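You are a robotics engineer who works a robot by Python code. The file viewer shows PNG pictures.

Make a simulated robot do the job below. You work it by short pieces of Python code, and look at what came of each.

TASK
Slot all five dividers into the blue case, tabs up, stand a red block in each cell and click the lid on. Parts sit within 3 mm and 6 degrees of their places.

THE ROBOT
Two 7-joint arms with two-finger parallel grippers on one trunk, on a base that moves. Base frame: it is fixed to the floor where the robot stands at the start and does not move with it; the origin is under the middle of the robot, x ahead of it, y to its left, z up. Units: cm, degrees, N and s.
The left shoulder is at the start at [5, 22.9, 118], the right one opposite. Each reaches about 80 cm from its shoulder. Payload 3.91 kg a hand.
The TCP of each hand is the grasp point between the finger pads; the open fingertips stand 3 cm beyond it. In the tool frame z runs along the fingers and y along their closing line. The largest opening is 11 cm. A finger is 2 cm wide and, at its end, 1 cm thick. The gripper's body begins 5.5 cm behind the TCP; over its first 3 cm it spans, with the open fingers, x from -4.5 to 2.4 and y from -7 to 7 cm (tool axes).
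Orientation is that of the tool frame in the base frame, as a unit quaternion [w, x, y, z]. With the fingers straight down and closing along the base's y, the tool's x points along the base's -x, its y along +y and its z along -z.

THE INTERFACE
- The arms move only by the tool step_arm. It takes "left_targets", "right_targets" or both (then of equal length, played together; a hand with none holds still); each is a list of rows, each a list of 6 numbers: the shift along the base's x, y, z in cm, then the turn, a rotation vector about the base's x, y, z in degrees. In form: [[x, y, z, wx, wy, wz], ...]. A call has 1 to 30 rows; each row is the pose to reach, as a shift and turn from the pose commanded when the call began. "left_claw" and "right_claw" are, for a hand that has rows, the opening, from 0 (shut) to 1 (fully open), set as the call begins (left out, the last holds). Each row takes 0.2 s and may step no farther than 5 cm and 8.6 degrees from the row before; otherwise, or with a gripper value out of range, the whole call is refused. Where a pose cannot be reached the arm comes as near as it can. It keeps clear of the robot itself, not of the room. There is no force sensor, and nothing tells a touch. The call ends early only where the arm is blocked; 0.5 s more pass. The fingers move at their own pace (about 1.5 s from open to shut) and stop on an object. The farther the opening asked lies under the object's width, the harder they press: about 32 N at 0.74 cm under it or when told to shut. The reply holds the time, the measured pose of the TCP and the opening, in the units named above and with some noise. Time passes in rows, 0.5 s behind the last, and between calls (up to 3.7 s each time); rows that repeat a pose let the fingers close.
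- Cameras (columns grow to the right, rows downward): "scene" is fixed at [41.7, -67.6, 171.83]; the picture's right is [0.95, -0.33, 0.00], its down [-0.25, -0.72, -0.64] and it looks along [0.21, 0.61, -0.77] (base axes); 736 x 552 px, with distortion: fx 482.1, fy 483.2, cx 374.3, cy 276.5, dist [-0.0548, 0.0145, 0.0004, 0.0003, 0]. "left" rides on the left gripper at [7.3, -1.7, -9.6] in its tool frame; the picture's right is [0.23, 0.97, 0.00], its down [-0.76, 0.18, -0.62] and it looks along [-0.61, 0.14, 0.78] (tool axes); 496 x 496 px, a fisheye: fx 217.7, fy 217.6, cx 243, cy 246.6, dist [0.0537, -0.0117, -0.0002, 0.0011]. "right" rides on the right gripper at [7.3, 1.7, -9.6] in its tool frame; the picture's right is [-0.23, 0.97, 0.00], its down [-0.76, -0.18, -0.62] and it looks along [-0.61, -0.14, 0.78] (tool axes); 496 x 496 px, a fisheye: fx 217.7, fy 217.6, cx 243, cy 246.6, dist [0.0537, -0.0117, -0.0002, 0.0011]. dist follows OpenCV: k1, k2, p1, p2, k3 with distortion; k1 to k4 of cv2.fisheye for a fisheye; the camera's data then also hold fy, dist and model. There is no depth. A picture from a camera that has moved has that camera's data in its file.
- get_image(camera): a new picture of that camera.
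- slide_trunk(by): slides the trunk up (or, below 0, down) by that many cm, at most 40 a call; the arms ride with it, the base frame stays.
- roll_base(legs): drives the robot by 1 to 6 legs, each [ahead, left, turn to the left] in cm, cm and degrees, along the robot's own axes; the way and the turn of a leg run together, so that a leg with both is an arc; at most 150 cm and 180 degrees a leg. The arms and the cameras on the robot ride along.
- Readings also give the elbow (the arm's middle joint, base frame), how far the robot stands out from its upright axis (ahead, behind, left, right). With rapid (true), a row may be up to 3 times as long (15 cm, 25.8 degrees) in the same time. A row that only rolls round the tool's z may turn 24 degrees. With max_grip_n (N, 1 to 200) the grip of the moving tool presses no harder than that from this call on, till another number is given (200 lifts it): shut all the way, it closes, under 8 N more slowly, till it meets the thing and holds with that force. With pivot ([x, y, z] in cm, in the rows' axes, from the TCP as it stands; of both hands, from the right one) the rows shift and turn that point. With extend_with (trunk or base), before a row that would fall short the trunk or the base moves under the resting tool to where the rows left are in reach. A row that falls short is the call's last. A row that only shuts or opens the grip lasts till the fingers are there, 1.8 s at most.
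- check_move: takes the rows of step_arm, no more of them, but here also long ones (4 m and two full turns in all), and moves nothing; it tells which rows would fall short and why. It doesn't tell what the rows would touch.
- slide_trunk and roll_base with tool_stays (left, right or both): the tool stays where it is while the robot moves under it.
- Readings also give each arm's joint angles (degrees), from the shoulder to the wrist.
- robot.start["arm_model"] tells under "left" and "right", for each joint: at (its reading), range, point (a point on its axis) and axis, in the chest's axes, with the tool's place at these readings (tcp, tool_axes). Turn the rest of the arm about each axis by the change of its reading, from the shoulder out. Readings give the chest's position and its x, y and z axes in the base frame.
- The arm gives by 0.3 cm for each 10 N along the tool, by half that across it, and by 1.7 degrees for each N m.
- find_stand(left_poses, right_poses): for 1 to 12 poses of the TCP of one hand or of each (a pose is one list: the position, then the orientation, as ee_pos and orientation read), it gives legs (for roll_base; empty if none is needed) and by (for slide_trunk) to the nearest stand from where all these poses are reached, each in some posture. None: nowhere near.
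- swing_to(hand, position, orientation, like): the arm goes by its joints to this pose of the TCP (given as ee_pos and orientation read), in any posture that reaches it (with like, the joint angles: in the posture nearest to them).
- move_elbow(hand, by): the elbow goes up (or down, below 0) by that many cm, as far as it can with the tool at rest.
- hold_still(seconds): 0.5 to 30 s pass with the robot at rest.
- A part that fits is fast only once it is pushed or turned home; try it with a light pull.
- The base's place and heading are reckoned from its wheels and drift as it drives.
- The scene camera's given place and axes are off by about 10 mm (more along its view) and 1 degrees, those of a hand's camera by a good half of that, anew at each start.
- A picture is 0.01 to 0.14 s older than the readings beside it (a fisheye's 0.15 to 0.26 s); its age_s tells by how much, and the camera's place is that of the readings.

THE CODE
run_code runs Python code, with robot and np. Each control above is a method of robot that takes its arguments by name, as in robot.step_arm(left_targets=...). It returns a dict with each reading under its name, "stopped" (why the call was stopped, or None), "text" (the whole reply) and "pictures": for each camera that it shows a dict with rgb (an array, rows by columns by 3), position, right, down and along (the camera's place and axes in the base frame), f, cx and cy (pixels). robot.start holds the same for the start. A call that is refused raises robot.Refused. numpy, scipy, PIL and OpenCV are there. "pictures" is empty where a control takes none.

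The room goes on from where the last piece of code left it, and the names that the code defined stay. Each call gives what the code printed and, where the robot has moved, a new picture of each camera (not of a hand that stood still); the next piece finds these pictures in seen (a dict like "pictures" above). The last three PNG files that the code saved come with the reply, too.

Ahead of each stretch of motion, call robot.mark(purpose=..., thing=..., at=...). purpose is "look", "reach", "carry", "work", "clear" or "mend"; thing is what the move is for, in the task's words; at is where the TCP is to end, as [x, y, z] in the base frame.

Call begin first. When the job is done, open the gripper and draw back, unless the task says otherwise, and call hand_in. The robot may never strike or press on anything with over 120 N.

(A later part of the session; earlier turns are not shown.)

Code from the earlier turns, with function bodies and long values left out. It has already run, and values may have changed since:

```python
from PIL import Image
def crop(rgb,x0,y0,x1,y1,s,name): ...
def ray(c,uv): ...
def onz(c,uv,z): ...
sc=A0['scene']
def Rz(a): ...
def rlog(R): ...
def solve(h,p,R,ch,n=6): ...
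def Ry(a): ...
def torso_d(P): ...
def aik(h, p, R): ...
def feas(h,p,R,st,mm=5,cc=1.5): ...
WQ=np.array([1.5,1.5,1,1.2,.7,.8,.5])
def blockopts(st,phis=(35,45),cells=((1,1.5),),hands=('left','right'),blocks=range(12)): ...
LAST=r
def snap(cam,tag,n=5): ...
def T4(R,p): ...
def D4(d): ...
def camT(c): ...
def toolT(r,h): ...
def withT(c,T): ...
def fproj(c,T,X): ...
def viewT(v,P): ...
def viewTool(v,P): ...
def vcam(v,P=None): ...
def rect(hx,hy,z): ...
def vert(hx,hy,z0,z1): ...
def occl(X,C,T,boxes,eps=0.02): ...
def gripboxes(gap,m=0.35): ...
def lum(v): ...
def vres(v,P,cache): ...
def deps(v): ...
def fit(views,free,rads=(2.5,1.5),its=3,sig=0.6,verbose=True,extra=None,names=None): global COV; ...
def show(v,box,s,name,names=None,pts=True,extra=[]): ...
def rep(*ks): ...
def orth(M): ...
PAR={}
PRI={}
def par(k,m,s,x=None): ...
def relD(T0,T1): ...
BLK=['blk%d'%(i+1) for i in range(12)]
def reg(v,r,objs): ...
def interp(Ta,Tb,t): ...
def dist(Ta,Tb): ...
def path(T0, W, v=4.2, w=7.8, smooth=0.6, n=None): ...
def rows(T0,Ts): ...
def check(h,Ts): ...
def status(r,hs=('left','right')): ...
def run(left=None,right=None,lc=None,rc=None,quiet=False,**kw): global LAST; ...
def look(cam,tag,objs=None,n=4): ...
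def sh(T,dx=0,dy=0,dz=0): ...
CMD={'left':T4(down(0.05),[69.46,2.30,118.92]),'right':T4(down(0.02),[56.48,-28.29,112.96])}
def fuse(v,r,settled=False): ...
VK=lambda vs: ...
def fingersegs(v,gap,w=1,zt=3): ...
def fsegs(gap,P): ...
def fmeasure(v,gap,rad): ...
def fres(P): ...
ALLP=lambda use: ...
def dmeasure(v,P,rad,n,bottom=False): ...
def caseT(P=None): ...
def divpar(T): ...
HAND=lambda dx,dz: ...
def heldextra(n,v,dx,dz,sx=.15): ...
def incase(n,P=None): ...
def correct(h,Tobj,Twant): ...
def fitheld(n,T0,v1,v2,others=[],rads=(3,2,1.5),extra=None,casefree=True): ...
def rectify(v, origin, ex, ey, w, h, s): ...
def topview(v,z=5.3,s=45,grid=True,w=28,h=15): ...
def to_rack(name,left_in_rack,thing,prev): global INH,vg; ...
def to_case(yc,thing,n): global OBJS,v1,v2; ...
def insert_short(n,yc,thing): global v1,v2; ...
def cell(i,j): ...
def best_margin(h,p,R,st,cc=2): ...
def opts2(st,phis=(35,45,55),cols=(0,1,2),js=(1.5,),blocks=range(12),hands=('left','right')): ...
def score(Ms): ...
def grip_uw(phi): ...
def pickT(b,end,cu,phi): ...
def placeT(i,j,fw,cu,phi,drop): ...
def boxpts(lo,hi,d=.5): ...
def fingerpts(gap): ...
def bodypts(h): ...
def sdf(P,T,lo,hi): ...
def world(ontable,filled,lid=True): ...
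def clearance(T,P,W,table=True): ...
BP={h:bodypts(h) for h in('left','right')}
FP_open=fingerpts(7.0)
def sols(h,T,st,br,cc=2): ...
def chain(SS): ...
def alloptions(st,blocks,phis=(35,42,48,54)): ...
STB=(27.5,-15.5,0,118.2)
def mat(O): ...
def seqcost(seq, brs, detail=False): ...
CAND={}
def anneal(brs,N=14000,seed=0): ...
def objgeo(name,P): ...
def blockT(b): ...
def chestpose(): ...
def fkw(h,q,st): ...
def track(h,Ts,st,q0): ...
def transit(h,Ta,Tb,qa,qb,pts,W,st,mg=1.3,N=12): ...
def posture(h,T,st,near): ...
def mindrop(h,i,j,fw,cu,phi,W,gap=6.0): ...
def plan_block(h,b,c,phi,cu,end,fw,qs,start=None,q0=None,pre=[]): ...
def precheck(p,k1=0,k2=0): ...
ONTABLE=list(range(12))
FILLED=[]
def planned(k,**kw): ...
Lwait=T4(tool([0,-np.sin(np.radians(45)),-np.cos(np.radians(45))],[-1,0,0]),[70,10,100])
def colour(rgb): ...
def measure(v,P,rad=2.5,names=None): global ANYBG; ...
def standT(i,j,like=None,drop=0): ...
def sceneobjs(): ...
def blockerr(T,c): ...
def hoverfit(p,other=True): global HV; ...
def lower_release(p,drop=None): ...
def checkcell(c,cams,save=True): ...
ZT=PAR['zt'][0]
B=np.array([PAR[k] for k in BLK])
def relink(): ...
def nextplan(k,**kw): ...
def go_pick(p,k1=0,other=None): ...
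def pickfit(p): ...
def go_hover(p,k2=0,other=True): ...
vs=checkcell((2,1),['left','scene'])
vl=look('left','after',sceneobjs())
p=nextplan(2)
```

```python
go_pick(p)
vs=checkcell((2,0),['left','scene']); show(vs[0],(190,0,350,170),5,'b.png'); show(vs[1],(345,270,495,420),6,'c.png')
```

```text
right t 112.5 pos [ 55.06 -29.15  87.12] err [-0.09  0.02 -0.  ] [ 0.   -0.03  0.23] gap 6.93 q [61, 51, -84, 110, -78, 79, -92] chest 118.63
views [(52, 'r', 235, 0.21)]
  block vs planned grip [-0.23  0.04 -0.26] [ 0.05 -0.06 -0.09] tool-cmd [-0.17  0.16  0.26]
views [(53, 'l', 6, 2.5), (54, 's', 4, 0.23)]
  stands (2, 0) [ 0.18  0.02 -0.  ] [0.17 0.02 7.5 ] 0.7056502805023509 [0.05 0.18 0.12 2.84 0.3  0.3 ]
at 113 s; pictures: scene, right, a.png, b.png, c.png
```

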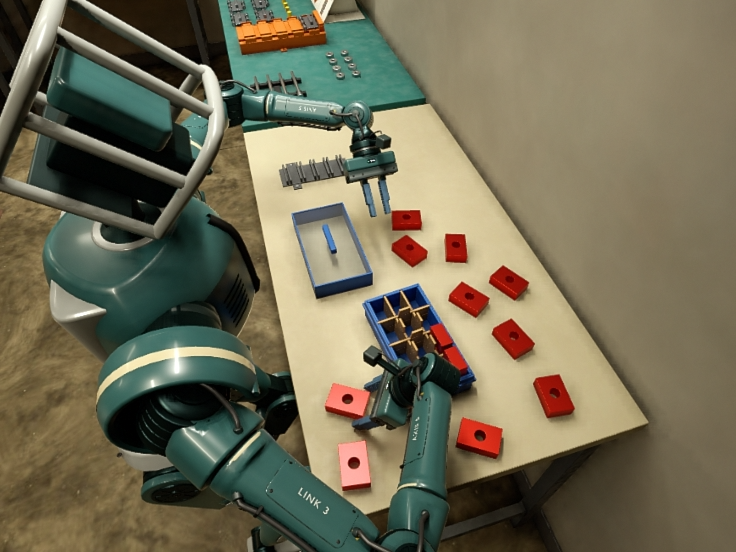

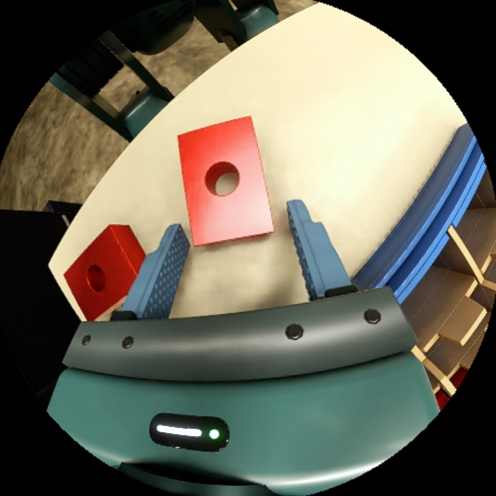

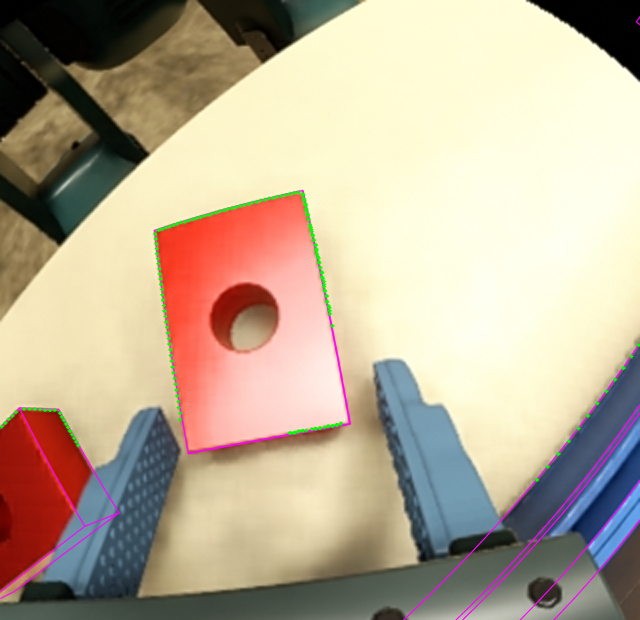

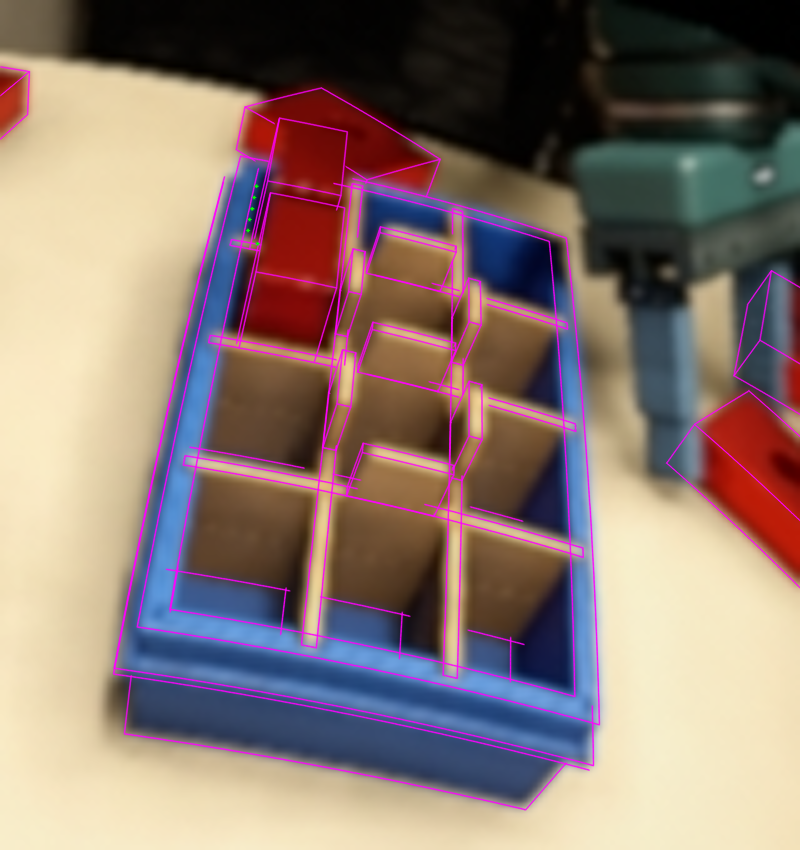

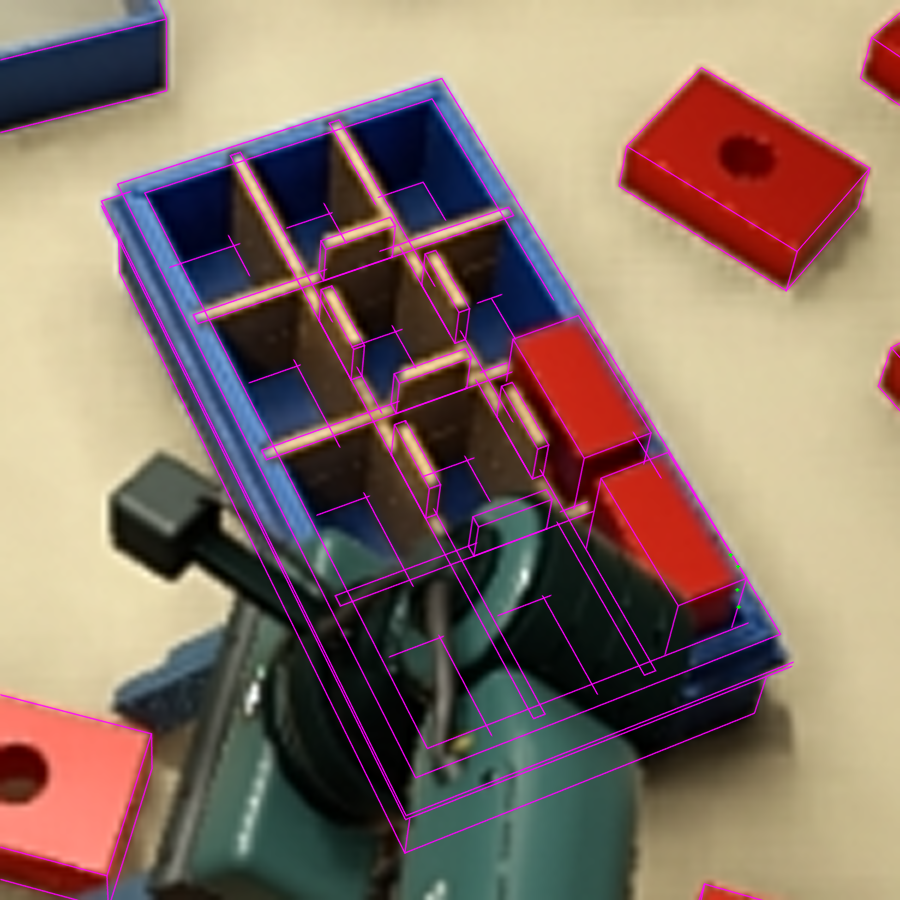

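```python
PAR['blkC20'][:]=0
go_hover(p); show(HV[1],(190,0,350,170),5,'c.png')
```

```text
right t 113.6 pos [ 55.3  -29.28  86.98] err [-0.02  0.05  0.12] [ 0.05 -0.01 -0.04] gap 4.96 q [61, 51, -84, 110, -78, 80, -92] chest 118.64
right t 117.7 pos [ 65.55 -10.49 100.19] err [-0.04  0.06  0.  ] [ 0.5   0.35 -0.02] gap 4.96 q [98, 5, -110, 121, -143, 94, -60] chest 118.61
views [(55, 'r', 460, 0.19), (56, 'l', 597, 0.18)]
  in hand [0.11 0.03 0.08] [-0.24  0.04 -0.05] case [ 68.24 -19.32   3.47] tool-cmd [-0.07  0.17 -0.1 ]
  bottom,top,yaw [-0.25  0.29  7.28] [-0.21  0.22 14.78] 0.2969254887504424
at 118 s; pictures: scene, right, b.png, c.png
```

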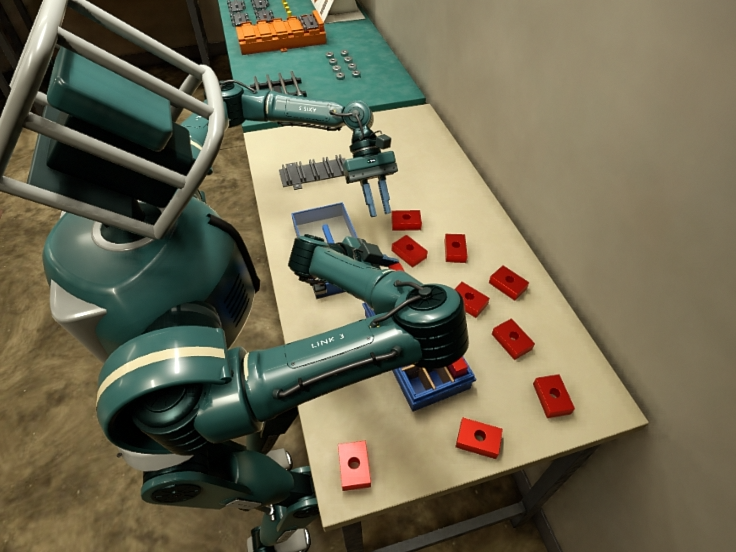

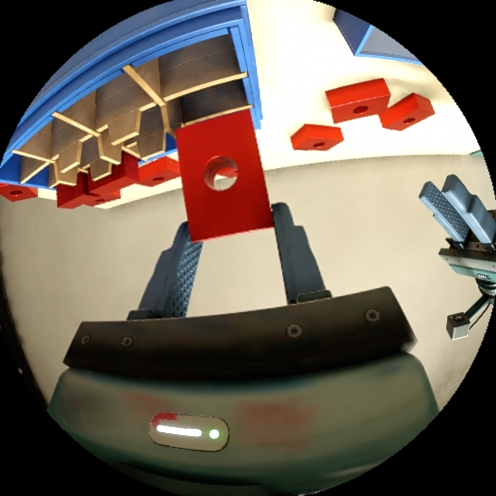

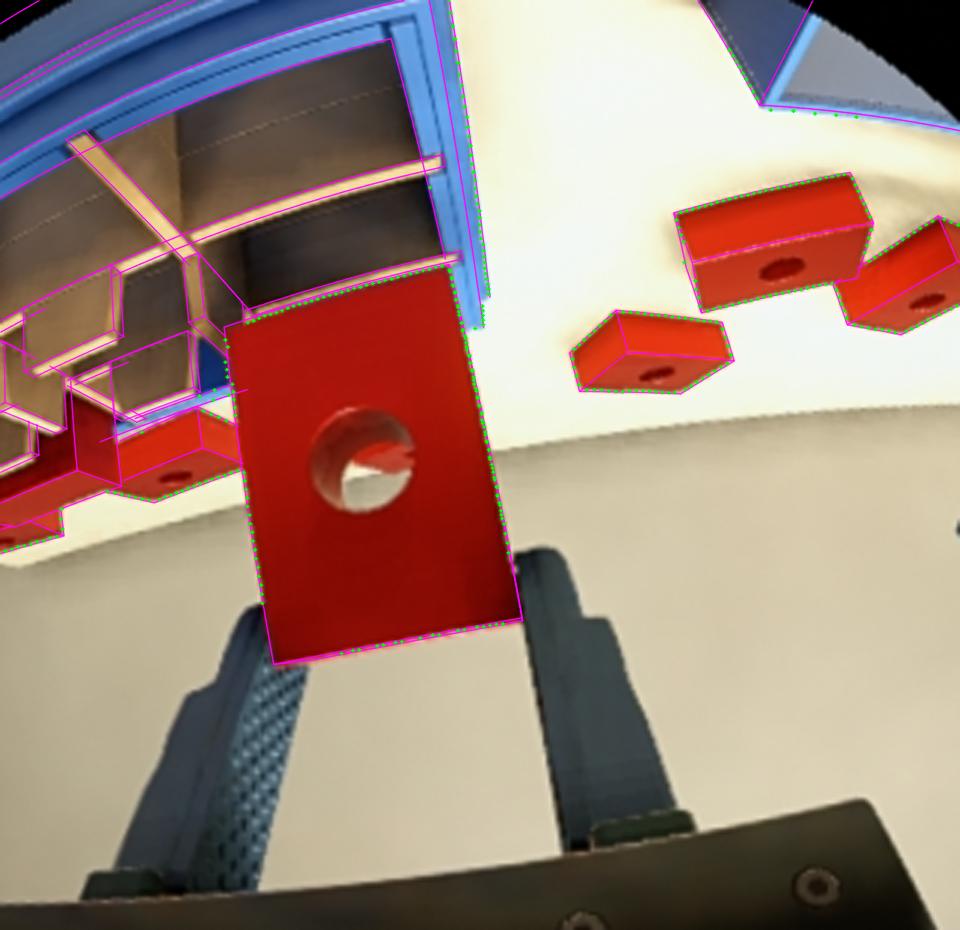

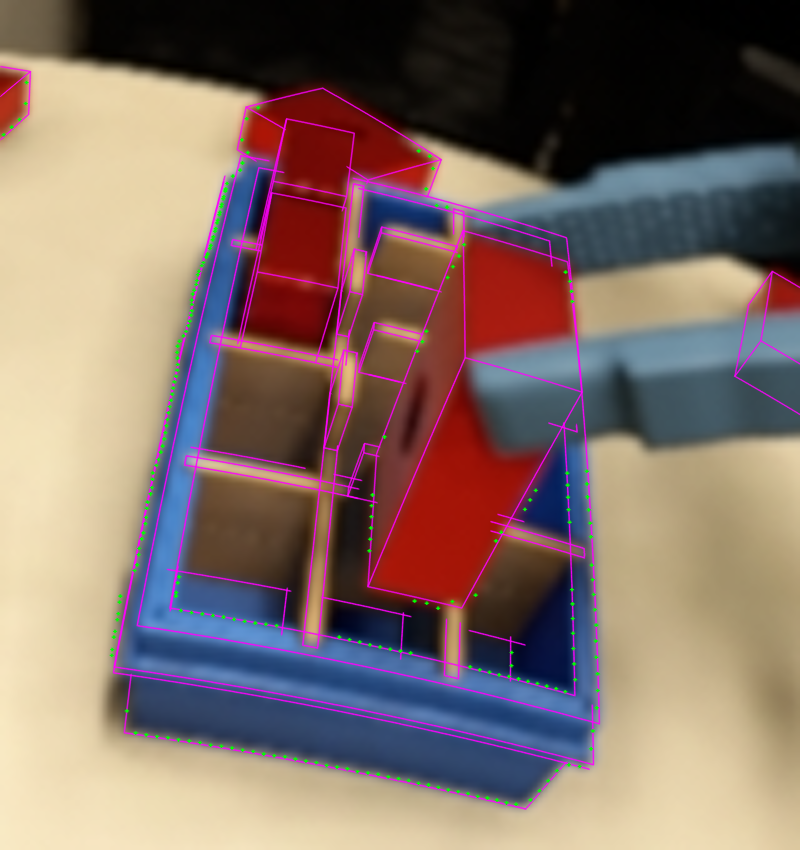

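```python
CASE0=np.array([68.17,-19.26,3.5])
lower_release(p); PAR['case'][:]=CASE0; relink()
def choose(s,h,b,cells,top=4):
    q0=np.array(LAST[h+'_joint angles']); L=[]
    for c in cells:
        for x in CAND.get((s,h,1,b,*c),[]): L.append((round(x[0]+.8*np.linalg.norm((q0-x[8][1])*WQ)),c,x))
    L.sort(key=lambda x:x[0])
    for t,c,x in L[:top]: print(t,c,x[0],x[3:8],x[8][0].round().astype(int).tolist(),x[8][2].round().astype(int).tolist())
    return L
def plan_opt(h,b,c,x,zup=12.3):
    up=sh(CMD[h]); up[2,3]=max(CMD[h][2,3]+2.2,ZT+zup)
    return plan_block(h,b,c,x[3],x[4],x[5],x[6],x[8],start=up,pre=[(up,1.6)])
L=choose('A','right',2,[(2,3)],8)
p=plan_opt('right',2,L[0][1],L[0][2]); precheck(p)
```

```text
drop 1.15
right t 119.8 pos [ 65.96 -10.58  93.93] err [ 0.15  0.15 -0.12] [-0.09  0.22 -0.31] gap 4.96 q [91, 2, -118, 116, -150, 93, -56] chest 118.61
right t 120.4 pos [ 65.97 -10.56  93.95] err [ 0.16  0.17 -0.1 ] [-0.09  0.22 -0.31] gap 5.94 q [91, 2, -118, 116, -150, 93, -56] chest 118.61
211 (2, 3) 149 (48, 1, 1, 1, 17) [91, 14, -130, 119, -88, 97, -153] [103, 8, -107, 110, -125, 80, -74]
215 (2, 3) 153 (54, 1, 1, 1, 14) [91, 9, -133, 115, -83, 99, -154] [105, 9, -106, 107, -117, 77, -78]
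215 (2, 3) 156 (42, 0, 1, 1, 14) [91, 19, -128, 123, -92, 96, 26] [101, 8, -107, 113, -133, 84, 110]
218 (2, 3) 156 (42, 1, 1, 1, 14) [91, 19, -128, 123, -92, 96, -154] [101, 8, -107, 113, -133, 84, -70]
241 (2, 3) 180 (35, 0, 1, 1, 10) [95, 22, -130, 127, -94, 89, 26] [106, 4, -115, 115, -138, 84, 120]
246 (2, 3) 180 (35, 1, 1, 1, 10) [95, 22, -130, 127, -94, 89, -154] [106, 4, -115, 115, -138, 84, -60]
405 (2, 3) 256 (54, 1, 0, 1, 15) [75, 101, -123, 121, -36, 39, -113] [97, 11, -99, 107, -122, 84, -83]
415 (2, 3) 267 (48, 1, 0, 1, 12) [73, 102, -118, 125, -48, 37, -100] [95, 10, -100, 110, -130, 87, -79]
block 3 (2, 3) pick clear (np.float64(4.220829576899893), 'case') (np.float64(5.986558916685025), 'case') drop 0.15
  reach [(170, 'jrot', 17, 128, np.float64(0.7)), (171, 'half', 17, 128, np.float64(1.4)), (173, 'joint', 17, 128, np.float64(2.1)), (183, 'slerp', 17, 121, np.float64(0.7))]
  carry [(155, 'joint', 19, 115, np.float64(3.5)), (155, 'half', 19, 115, np.float64(3.5)), (156, 'jrot', 19, 115, np.float64(3.5)), (159, 'slerp', 17, 112, np.float64(2.8))]
  check 23 every row is in reach
at 120 s; pictures: scene, right
```

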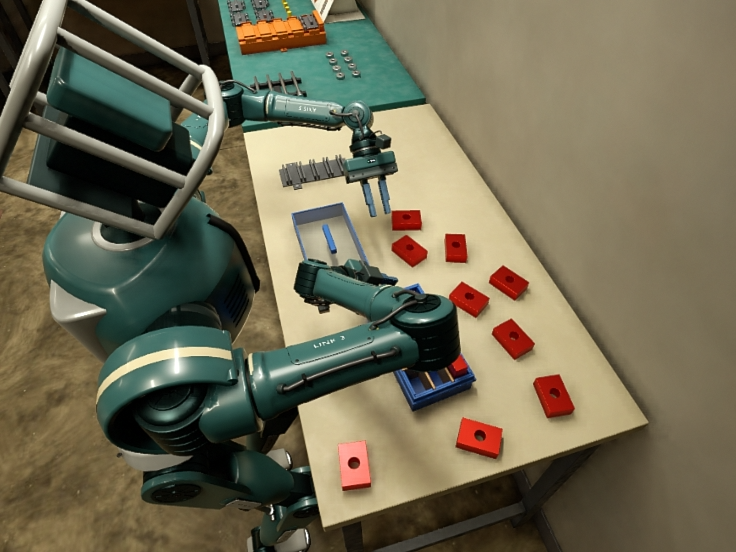

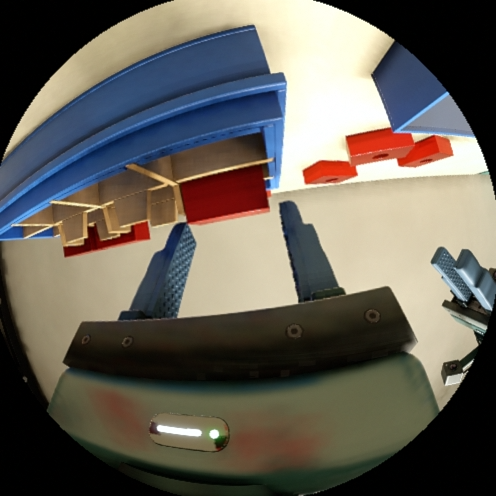

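```python
go_pick(p)
def overlay_check():
    vs=[look(h,'check',sceneobjs()) for h in('left','scene')]; stat=['blk%d'%(k+1) for k in ONTABLE]+['case','lid']
    fit(vs[:1],VK(vs[:1]),rads=(3,2),its=2,names=stat,verbose=False); return vs
vs=overlay_check(); show(vs[0],(190,0,350,170),5,'b.png',pts=False)
Image.fromarray(np.vstack([topview(vs[0],7.9,40),topview(vs[1],7.9,40)])).save('c.png')
```

```text
right t 125.4 pos [ 49.72 -33.51  86.77] err [-0.05  0.08 -0.08] [ 0.12  0.06 -0.21] gap 6.98 q [89, 15, -129, 119, -89, 99, -153] chest 118.62
views [(57, 'r', 272, 0.15)]
  block vs planned grip [-0.05 -0.14 -0.16] [0.02 0.05 0.18] tool-cmd [-0.12  0.07  0.16]
at 125 s; pictures: scene, right, a.png, b.png, c.png
```

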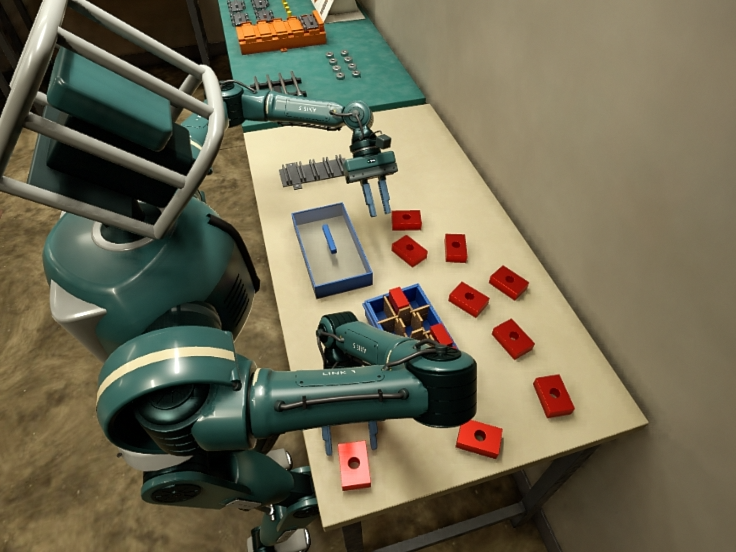

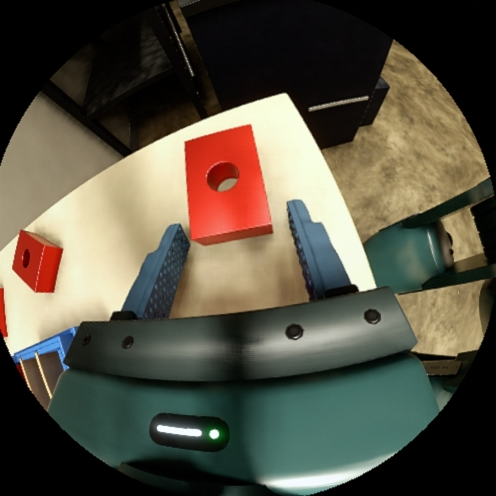

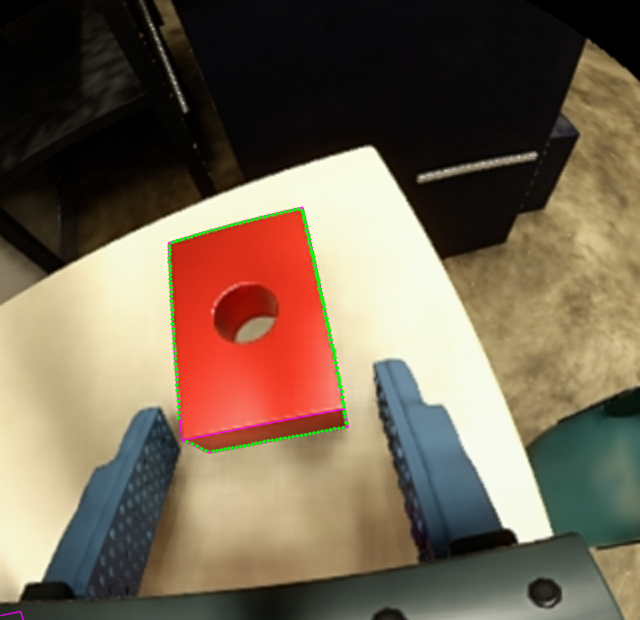

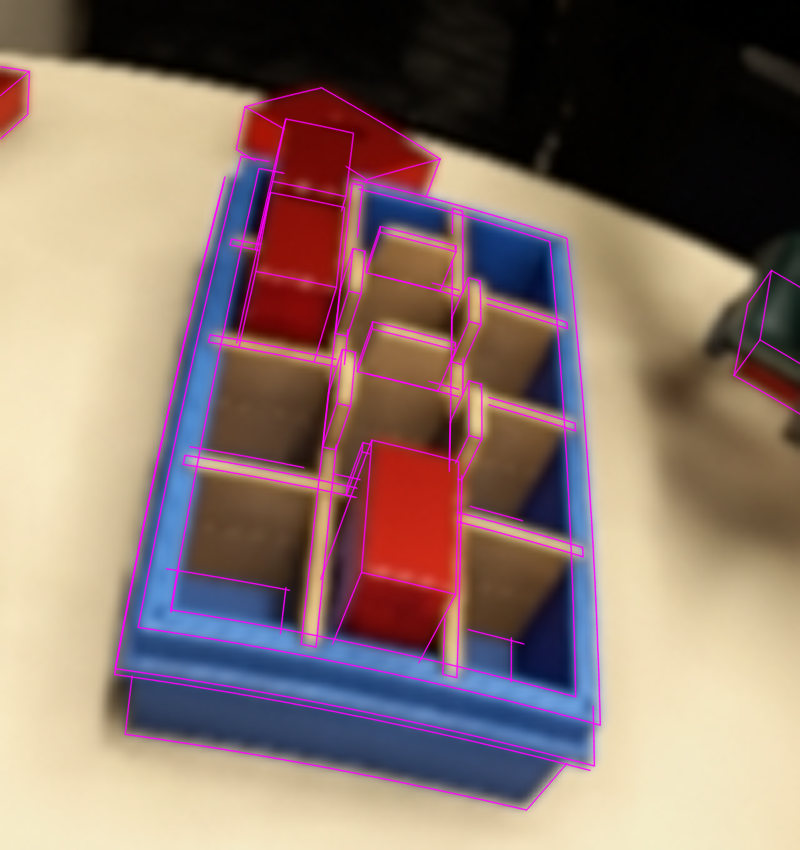

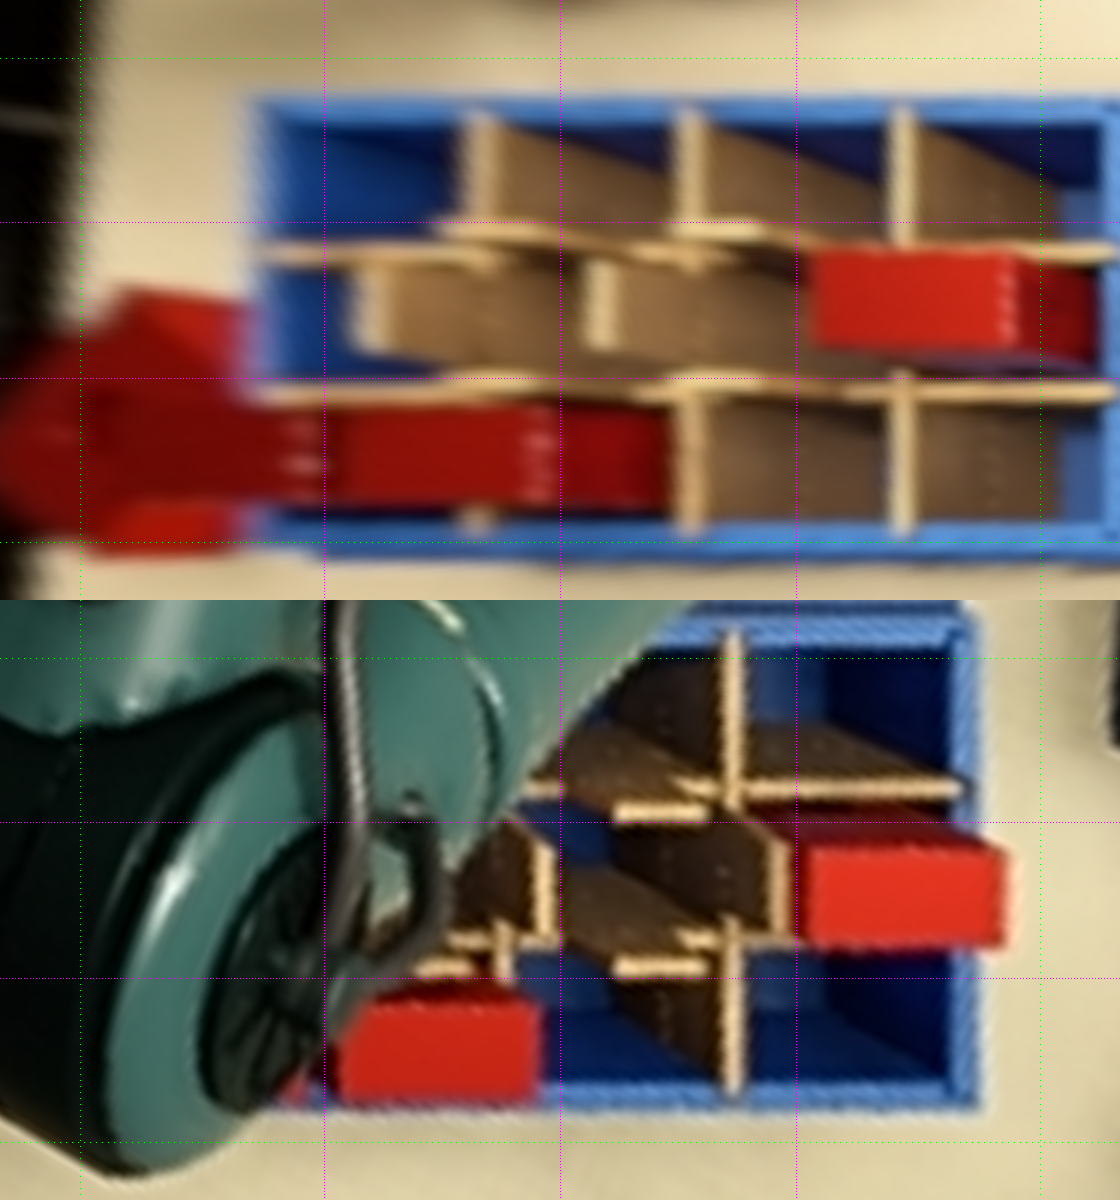

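```python
go_hover(p); show(HV[1],(190,0,350,170),5,'c.png')
```

```text
right t 126.5 pos [ 49.73 -33.5   86.77] err [-0.04  0.09 -0.08] [ 0.12  0.06 -0.21] gap 4.95 q [89, 15, -129, 119, -89, 99, -153] chest 118.62
right t 130.8 pos [ 69.79 -10.21 100.5 ] err [ 0.03  0.08 -0.04] [-0.24  0.26 -0.04] gap 4.95 q [100, 8, -106, 110, -127, 81, -74] chest 118.39
views [(60, 'r', 525, 0.24), (61, 'l', 570, 0.14)]
  in hand [-0.07 -0.09  0.05] [0.21 0.33 0.56] case [ 68.2  -19.3    3.42] tool-cmd [-0.17  0.13  0.16]
  bottom,top,yaw [-0.25  0.13 15.09] [-0.34  0.03  7.59] 0.15588413452872543
at 131 s; pictures: scene, right, b.png, c.png
```

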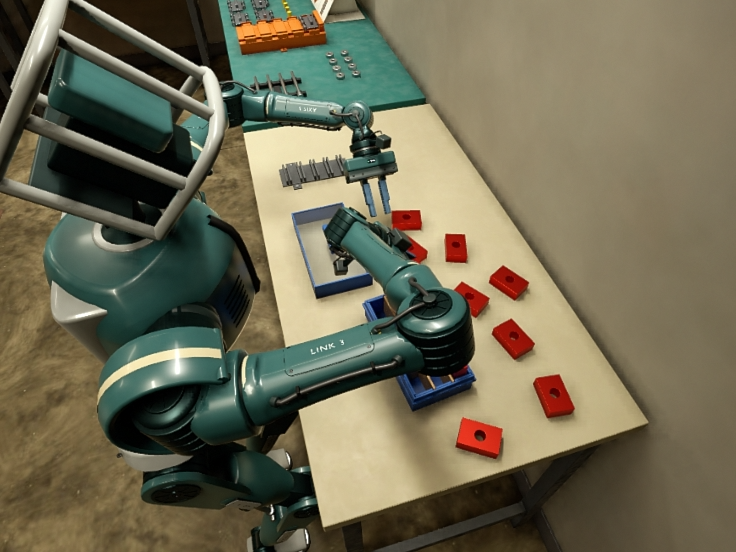

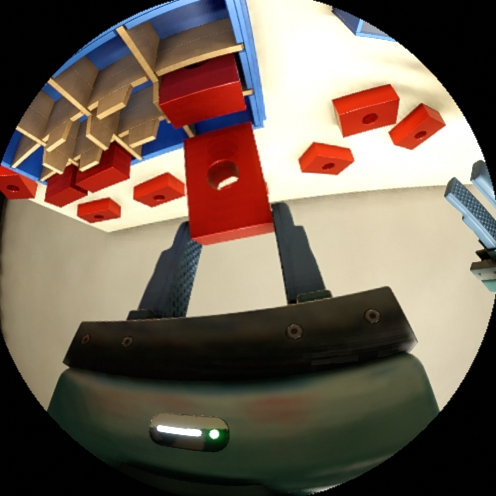

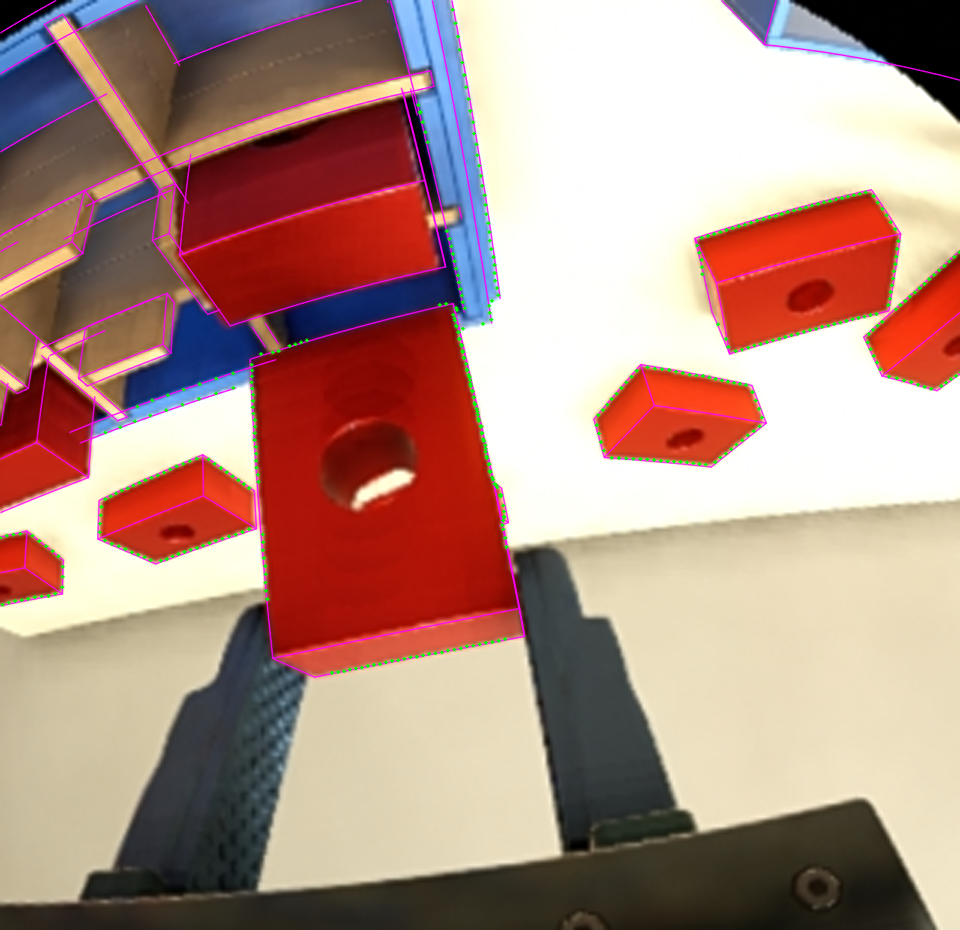

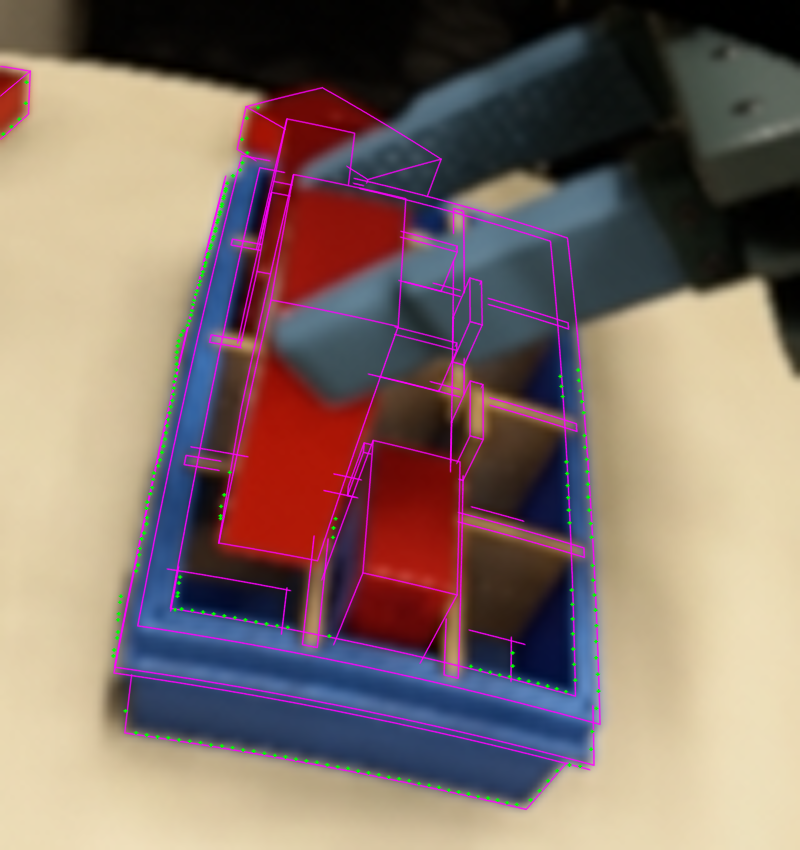

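```python
FLIP=T4(Rz(180),[0,0,0])
_lr0=lower_release
def lower_release(p,drop=None):
    if p['Tb'][2,0]>0: p['Tb']=p['Tb']@FLIP; p['inh2']=p['inh2']@FLIP
    d,a=dist(p['Tb'],standT(*p['c'],p['Tb'],7.5)); print('  offset',round(d,2),round(a,2)); assert d<1 and a<3
    _lr0(p,drop); PAR['case'][:]=CASE0; relink()
lower_release(p)
for s,h in(('A','right'),('B','right')):
    for b in(4,5): print(s,b+1); L=choose(s,h,b,[(i,j) for i in range(3) for j in range(4) if(i,j) not in FILLED],5)
```

```text
offset 0.32 1.05
  drop 0.15
right t 133.1 pos [ 69.9  -10.32  93.21] err [-0.11  0.1   0.12] [0.04 0.2  0.16] gap 4.95 q [93, 7, -113, 107, -138, 78, -68] chest 118.4
right t 133.7 pos [ 69.87 -10.31  92.93] err [-0.14  0.11 -0.16] [0.04 0.2  0.16] gap 5.95 q [92, 7, -114, 107, -138, 78, -68] chest 118.39
A 5
312 (2, 2) 223 (35, 1, 0, 1, 14) [84, 30, -121, 39, -44, 93, -143] [107, 15, -118, 123, -143, 82, -61]
319 (2, 2) 223 (35, 0, 0, 1, 14) [84, 30, -121, 39, -44, 93, 37] [107, 15, -118, 123, -143, 82, 119]
325 (1, 2) 236 (35, 1, 0, 1, 14) [84, 30, -121, 39, -44, 93, -143] [106, 14, -117, 130, -143, 88, -57]
332 (1, 2) 236 (35, 0, 0, 1, 14) [84, 30, -121, 39, -44, 93, 37] [106, 14, -117, 130, -143, 88, 123]
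A 6
B 5
281 (0, 0) 192 (42, 1, 0, 0, 16) [86, 32, -126, 46, -36, 93, -143] [107, 19, -126, 79, -34, 101, 41]
281 (0, 1) 192 (42, 1, 0, 0, 17) [86, 32, -126, 46, -36, 93, -143] [103, 12, -120, 74, -33, 101, 47]
286 (0, 0) 203 (35, 1, 0, 0, 10) [88, 37, -122, 57, -45, 86, -136] [105, 15, -130, 73, -28, 106, 38]
286 (0, 1) 189 (42, 0, 0, 0, 17) [86, 32, -126, 46, -36, 93, 37] [103, 12, -120, 74, -33, 101, -133]
286 (0, 1) 203 (35, 1, 0, 0, 11) [88, 37, -122, 57, -45, 86, -136] [104, 7, -129, 68, -23, 105, 41]
B 6
272 (0, 1) 178 (42, 1, 0, 0, 17) [81, 33, -117, 36, -21, 66, -101] [103, 12, -120, 74, -33, 101, 47]
274 (0, 0) 180 (42, 1, 0, 0, 16) [81, 33, -117, 36, -21, 66, -101] [107, 19, -126, 79, -34, 101, 41]
277 (0, 2) 183 (42, 1, 0, 0, 17) [81, 33, -117, 36, -21, 66, -101] [102, 3, -119, 68, -29, 100, 50]
279 (0, 1) 181 (48, 1, 0, 0, 21) [77, 32, -112, 30, -18, 71, -105] [103, 15, -115, 80, -39, 98, 51]
281 (0, 0) 183 (48, 1, 0, 0, 19) [77, 32, -112, 30, -18, 71, -105] [104, 24, -116, 84, -43, 100, 48]
at 134 s; pictures: scene, right
```

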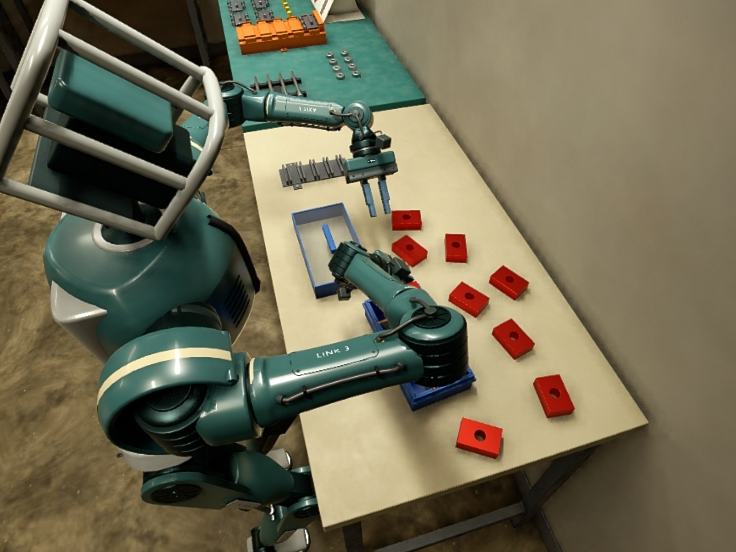

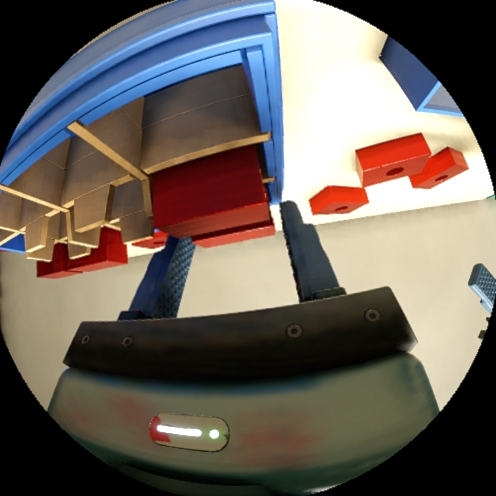

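```python
_cp=chestpose
chestpose=lambda:STB
x=[x for x in CAND['B','right',1,5,1,0] if x[3]==48 and x[4]==1][0]
p=plan_opt('right',5,(1,0),x); chestpose=_cp
Ts=p['r1'][0][5]; print([T[:3,3].round(0).tolist() for T in Ts])
half=[sh(T,-3.3*(k+1)/7,1.5*(k+1)/7,1.5*min(1,(k+1)/2)) for k,T in enumerate(Ts[:7])]
print([round(clearance(T,np.vstack([FP_open,BP['right']]),p['Wd'])[0],1) for T in half+[sh(half[-1],3.3,-1.5)]])
c=check('right',[p['pre'][0][0]]+half); print(c); assert 'every row' in c
robot.mark(purpose='reach',thing='red block',at=p['Tp'][:3,3].round(1).tolist())
run(right=path(CMD['right'],p['pre']+half),rc=7/11)
va=look('left','before step',sceneobjs()); R_before=LAST
r=robot.roll_base(legs=[[3.3,-1.4,0]]); LAST=r; print(r['text'])
vb=look('left','after step',sceneobjs()); vc=look('right','after step',sceneobjs())
stat=['blk%d'%(k+1) for k in ONTABLE]+['case','lid']
for v in(va,vb,vc): PRI['v%d'%v['id']]=(np.zeros(6),np.array([.3,.3,.3,.15,.15,.15]))
fit([va,vb,vc],VK([va,vb,vc]),rads=(4,2,1.5),its=2,names=stat)
for v in(va,vb,vc): T=viewTool(v,PAR); print(T[:3,3],'read',v['T'][:3,3],np.degrees(rlog(T[:3,:3]@CMD[v['cam']][:3,:3].T)))
print(CMD['left'][:3,3],CMD['right'][:3,3],R_before['chest position'],R_before['chest axes'])
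```

```text
block 6 (1, 0) pick clear (np.float64(4.306302790698709), 'table') (np.float64(7.193295657269502), 'blk5') drop 1.25
  reach [(244, 'half', 19, 146, np.float64(2.1)), (246, 'jrot', 18, 146, np.float64(2.1)), (249, 'joint', 19, 146, np.float64(2.1)), (275, 'slerp', 30, 128, np.float64(2.8))]
  carry [(203, 'joint', 13, 128, np.float64(3.5)), (204, 'half', 13, 128, np.float64(3.5)), (205, 'jrot', 13, 128, np.float64(3.5)), (253, 'slerp', 11, 113, np.float64(3.5))]
[[72.0, -14.0, 96.0], [73.0, -17.0, 96.0], [74.0, -20.0, 96.0], [75.0, -23.0, 96.0], [76.0, -25.0, 96.0], [78.0, -28.0, 95.0], [79.0, -30.0, 95.0], [80.0, -32.0, 94.0], [82.0, -35.0, 93.0], [84.0, -37.0, 92.0], [86.0, -40.0, 91.0], [89.0, -43.0, 90.0]]
[np.float64(2.2), np.float64(2.6), np.float64(3.2), np.float64(2.5), np.float64(2.6), np.float64(2.7), np.float64(2.2), np.float64(2.7)]
every row is in reach
right t 137.1 pos [ 75.56 -28.37  96.39] err [ 0.02  0.13 -0.04] [-0.16  0.18  0.05] gap 6.95 q [88, 28, -93, 72, -76, 93, -80] chest 118.39
time_s: 140.0
left_ee_pos: [72.06, 9.32, 99.95]
left_orientation: [0.271, 0.653, -0.653, 0.269]
left_finger_gap: 2.24
left_joint angles: [71.9, 66.5, -75.7, 96.8, -55.9, 68.6, -69.2]
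left_elbow: [44.89, 35.62, 114.31]
right_ee_pos: [77.46, -29.27, 96.27]
right_orientation: [-0.14, 0.462, 0.876, -0.023]
right_finger_gap: 6.95
right_joint angles: [87.8, 27.5, -93.4, 71.7, -76.0, 92.7, -80.3]
right_elbow: [59.67, -50.26, 117.09]
trunk travel left (down, up): [-40.4, 9.9]
robot x, y, heading: [26.19, -14.81, 0.3]
stands out: [61.8, 29.5, 57.0, 41.9]
chest position: [26.34, -14.87, 118.3]
chest axes: [[1.0, -0.001, -0.0004], [0.001, 1.0, -0.0002], [0.0004, 0.0002, 1.0]]
stopped in leg 1: the robot was blocked; the commanded pose is now the measured one
views [(62, 'l', 579, 0.14), (63, 'l', 557, 0.14), (64, 'r', 306, 0.14)]
[69.98 10.07 99.94] read [70.1  10.11 99.99] [-0.08 -0.02  0.03]
[72.3   9.12 99.89] read [72.06  9.31 99.9 ] [-0.11  0.04  0.03]
[ 77.84 -29.17  96.35] read [ 77.47 -29.2   96.28] [-0.05  0.1  -0.12]
[ 70.  10. 100.] [ 75.54 -28.5   96.43] [24.38, -14.03, 118.39] [[1.0, -0.0009, -0.0001], [0.0009, 1.0, 0.0], [0.0001, 0.0, 1.0]]
at 140 s; pictures: scene, right, left
```

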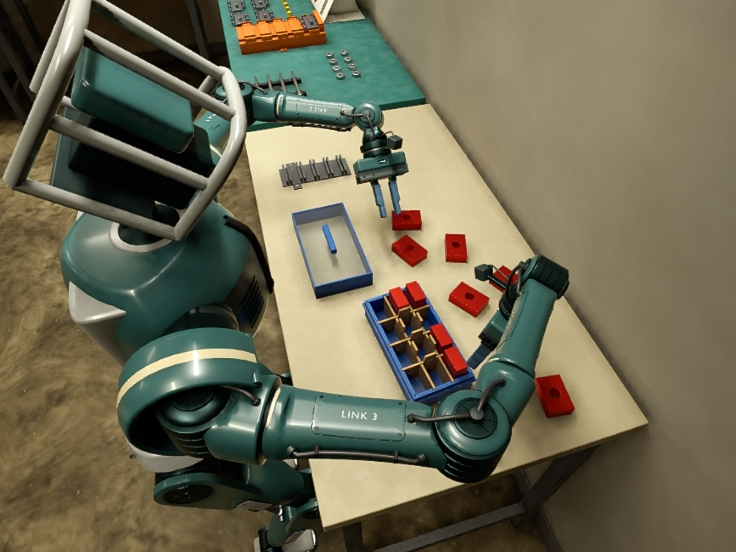

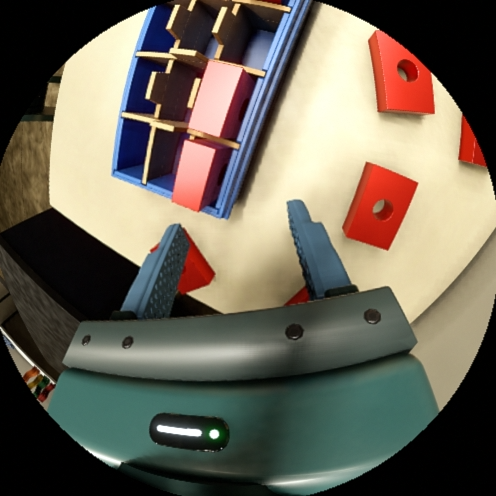

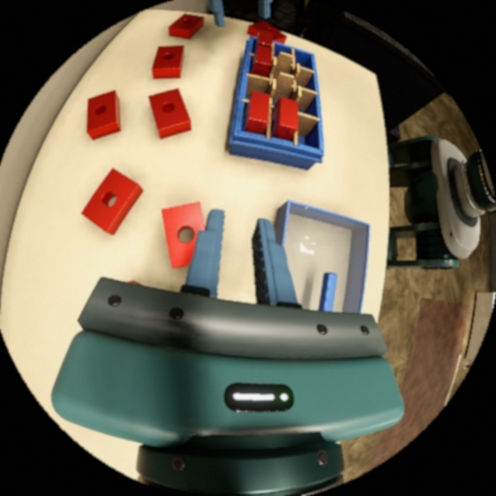

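```python
DR=np.array([-.38,.13])
for k in BLK+['case','lid']: PAR[k][:2]+=DR; PRI[k]=(PAR[k].copy(),PRI[k][1])
CASE0[:2]+=DR; PAR['case'][:]=CASE0; B=np.array([PAR[k] for k in BLK]); CASE=CASE0.copy(); relink()
Ts_=sh(camT(sc)@D4(PAR['m_scene']),*DR); PAR['m_scene'][:]=relD(camT(sc),Ts_); PRI['m_scene']=(PAR['m_scene'].copy(),np.ones(6)*.1)
for h in CMD: CMD[h]=toolT(LAST,h)
CMD['left'][:3,:3]=Lwait[:3,:3]; CMD['right'][:3,:3]=half[-1][:3,:3]
fit([vb,vc],VK([vb,vc]),rads=(4,2,1.5),its=2,names=stat); rep(*VK([vb,vc]))
s=look('scene','stand2',sceneobjs()); s['meas']=measure(s,PAR,2,stat); print('scene residual',np.median(np.abs(vres(s,PAR,{}))))
crop(vb['rgb'],360,110,496,300,6,'a.png'); crop(s['rgb'],200,300,380,552,4,'b.png')
c=vcam(vb)
for uv in[(413,200),(435,200),(392,150),(395,262),(420,262)]:
    d=ray(c,uv)[0]; print(uv,[(c['position']+d*(y-c['position'][1])/d[1]).round(1).tolist() for y in(-30,-15,0,4)])
print(onz(c,[(388,150),(388,200),(386,260)],ZT))
STB=chestpose(); print(STB); rest=[k for k in ONTABLE]
OB=alloptions(STB,rest); 
for (b,i,j),L in OB.items(): CAND['B','right',1,b,i,j]=[x for x in L if x[1]=='right' and x[2]==1 and x[7]>=9]; CAND['B','left',1,b,i,j]=[x for x in L if x[1]=='left' and x[2]==1 and x[7]>=9]
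free=[(i,j) for i in range(3) for j in range(4) if(i,j) not in FILLED]; print(free)
for b in rest:
    for h in('right','left'):
        row=[(CAND['B',h,1,b,i,j][0][0],CAND['B',h,1,b,i,j][0][7]) if (b,i,j) in OB and CAND['B',h,1,b,i,j] else 0 for i,j in free]
        if any(row): print(b+1,h,row)
```

```text
views [(63, 'l', 557, 0.14), (64, 'r', 306, 0.14)]
v63 [0.03, 0.14, 0.05, 0.19, 0.02, 0.05] +- [0.02, 0.02, 0.02, 0.05, 0.05, 0.03]
v64 [0.15, 0.07, -0.05, 0.01, 0.03, 0.08] +- [0.02, 0.02, 0.01, 0.07, 0.07, 0.04]
scene residual 0.07911668480700676
(413, 200) [[-5.3, -30.0, 54.6], [23.8, -15.0, 76.0], [52.9, 0.0, 97.5], [60.6, 4.0, 103.2]]
(435, 200) [[-12.0, -30.0, 62.0], [19.6, -15.0, 80.7], [51.1, -0.0, 99.4], [59.5, 4.0, 104.4]]
(392, 150) [[28.8, -30.0, 74.1], [45.3, -15.0, 88.3], [61.9, 0.0, 102.6], [66.3, 4.0, 106.4]]
(395, 262) [[-146.1, -30.0, -78.7], [-65.3, -15.0, -8.3], [15.6, 0.0, 62.2], [37.1, 4.0, 80.9]]
(420, 262) [[-157.5, -30.0, -48.3], [-72.5, -15.0, 10.9], [12.5, 0.0, 70.2], [35.2, 4.0, 86.0]]
[[ 41.5  -19.08  83.88]
 [ 42.73  -7.    83.88]
 [ 43.05   4.63  83.88]]
(26.34, -14.87, np.float64(-0.057295760414500616), 118.3)
[(0, 0), (0, 1), (0, 2), (0, 3), (1, 0), (1, 1), (1, 2), (2, 2)]
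5 right [(199, 14), (194, 16), (196, 16), (210, 14), (215, 9), (217, 10), (231, 14), (211, 15)]
6 right [(189, 14), (187, 16), (190, 16), (204, 14), (205, 9), (206, 10), (223, 9), (211, 20)]
7 left [(197, 11), (166, 19), (153, 24), (155, 19), (180, 13), (171, 22), (161, 22), (166, 31)]
8 left [0, 0, (192, 13), (173, 14), (214, 9), (182, 15), 0, (160, 21)]
9 left [(209, 11), (175, 19), (160, 19), (158, 19), (192, 13), (181, 22), (168, 22), (173, 31)]
10 right [(177, 22), (169, 20), (163, 20), (164, 21), (175, 19), (168, 20), (165, 20), (180, 22)]
10 left [(231, 11), (148, 19), (143, 22), (146, 19), (209, 11), (165, 14), (150, 20), (165, 16)]
11 left [(281, 9), (175, 13), (160, 14), (161, 14), (221, 11), (205, 15), (179, 10), (186, 26)]
12 left [(293, 9), (271, 17), (237, 19), (219, 19), (265, 11), (230, 18), (213, 21), (202, 21)]
at 140 s; pictures: a.png, b.png
```

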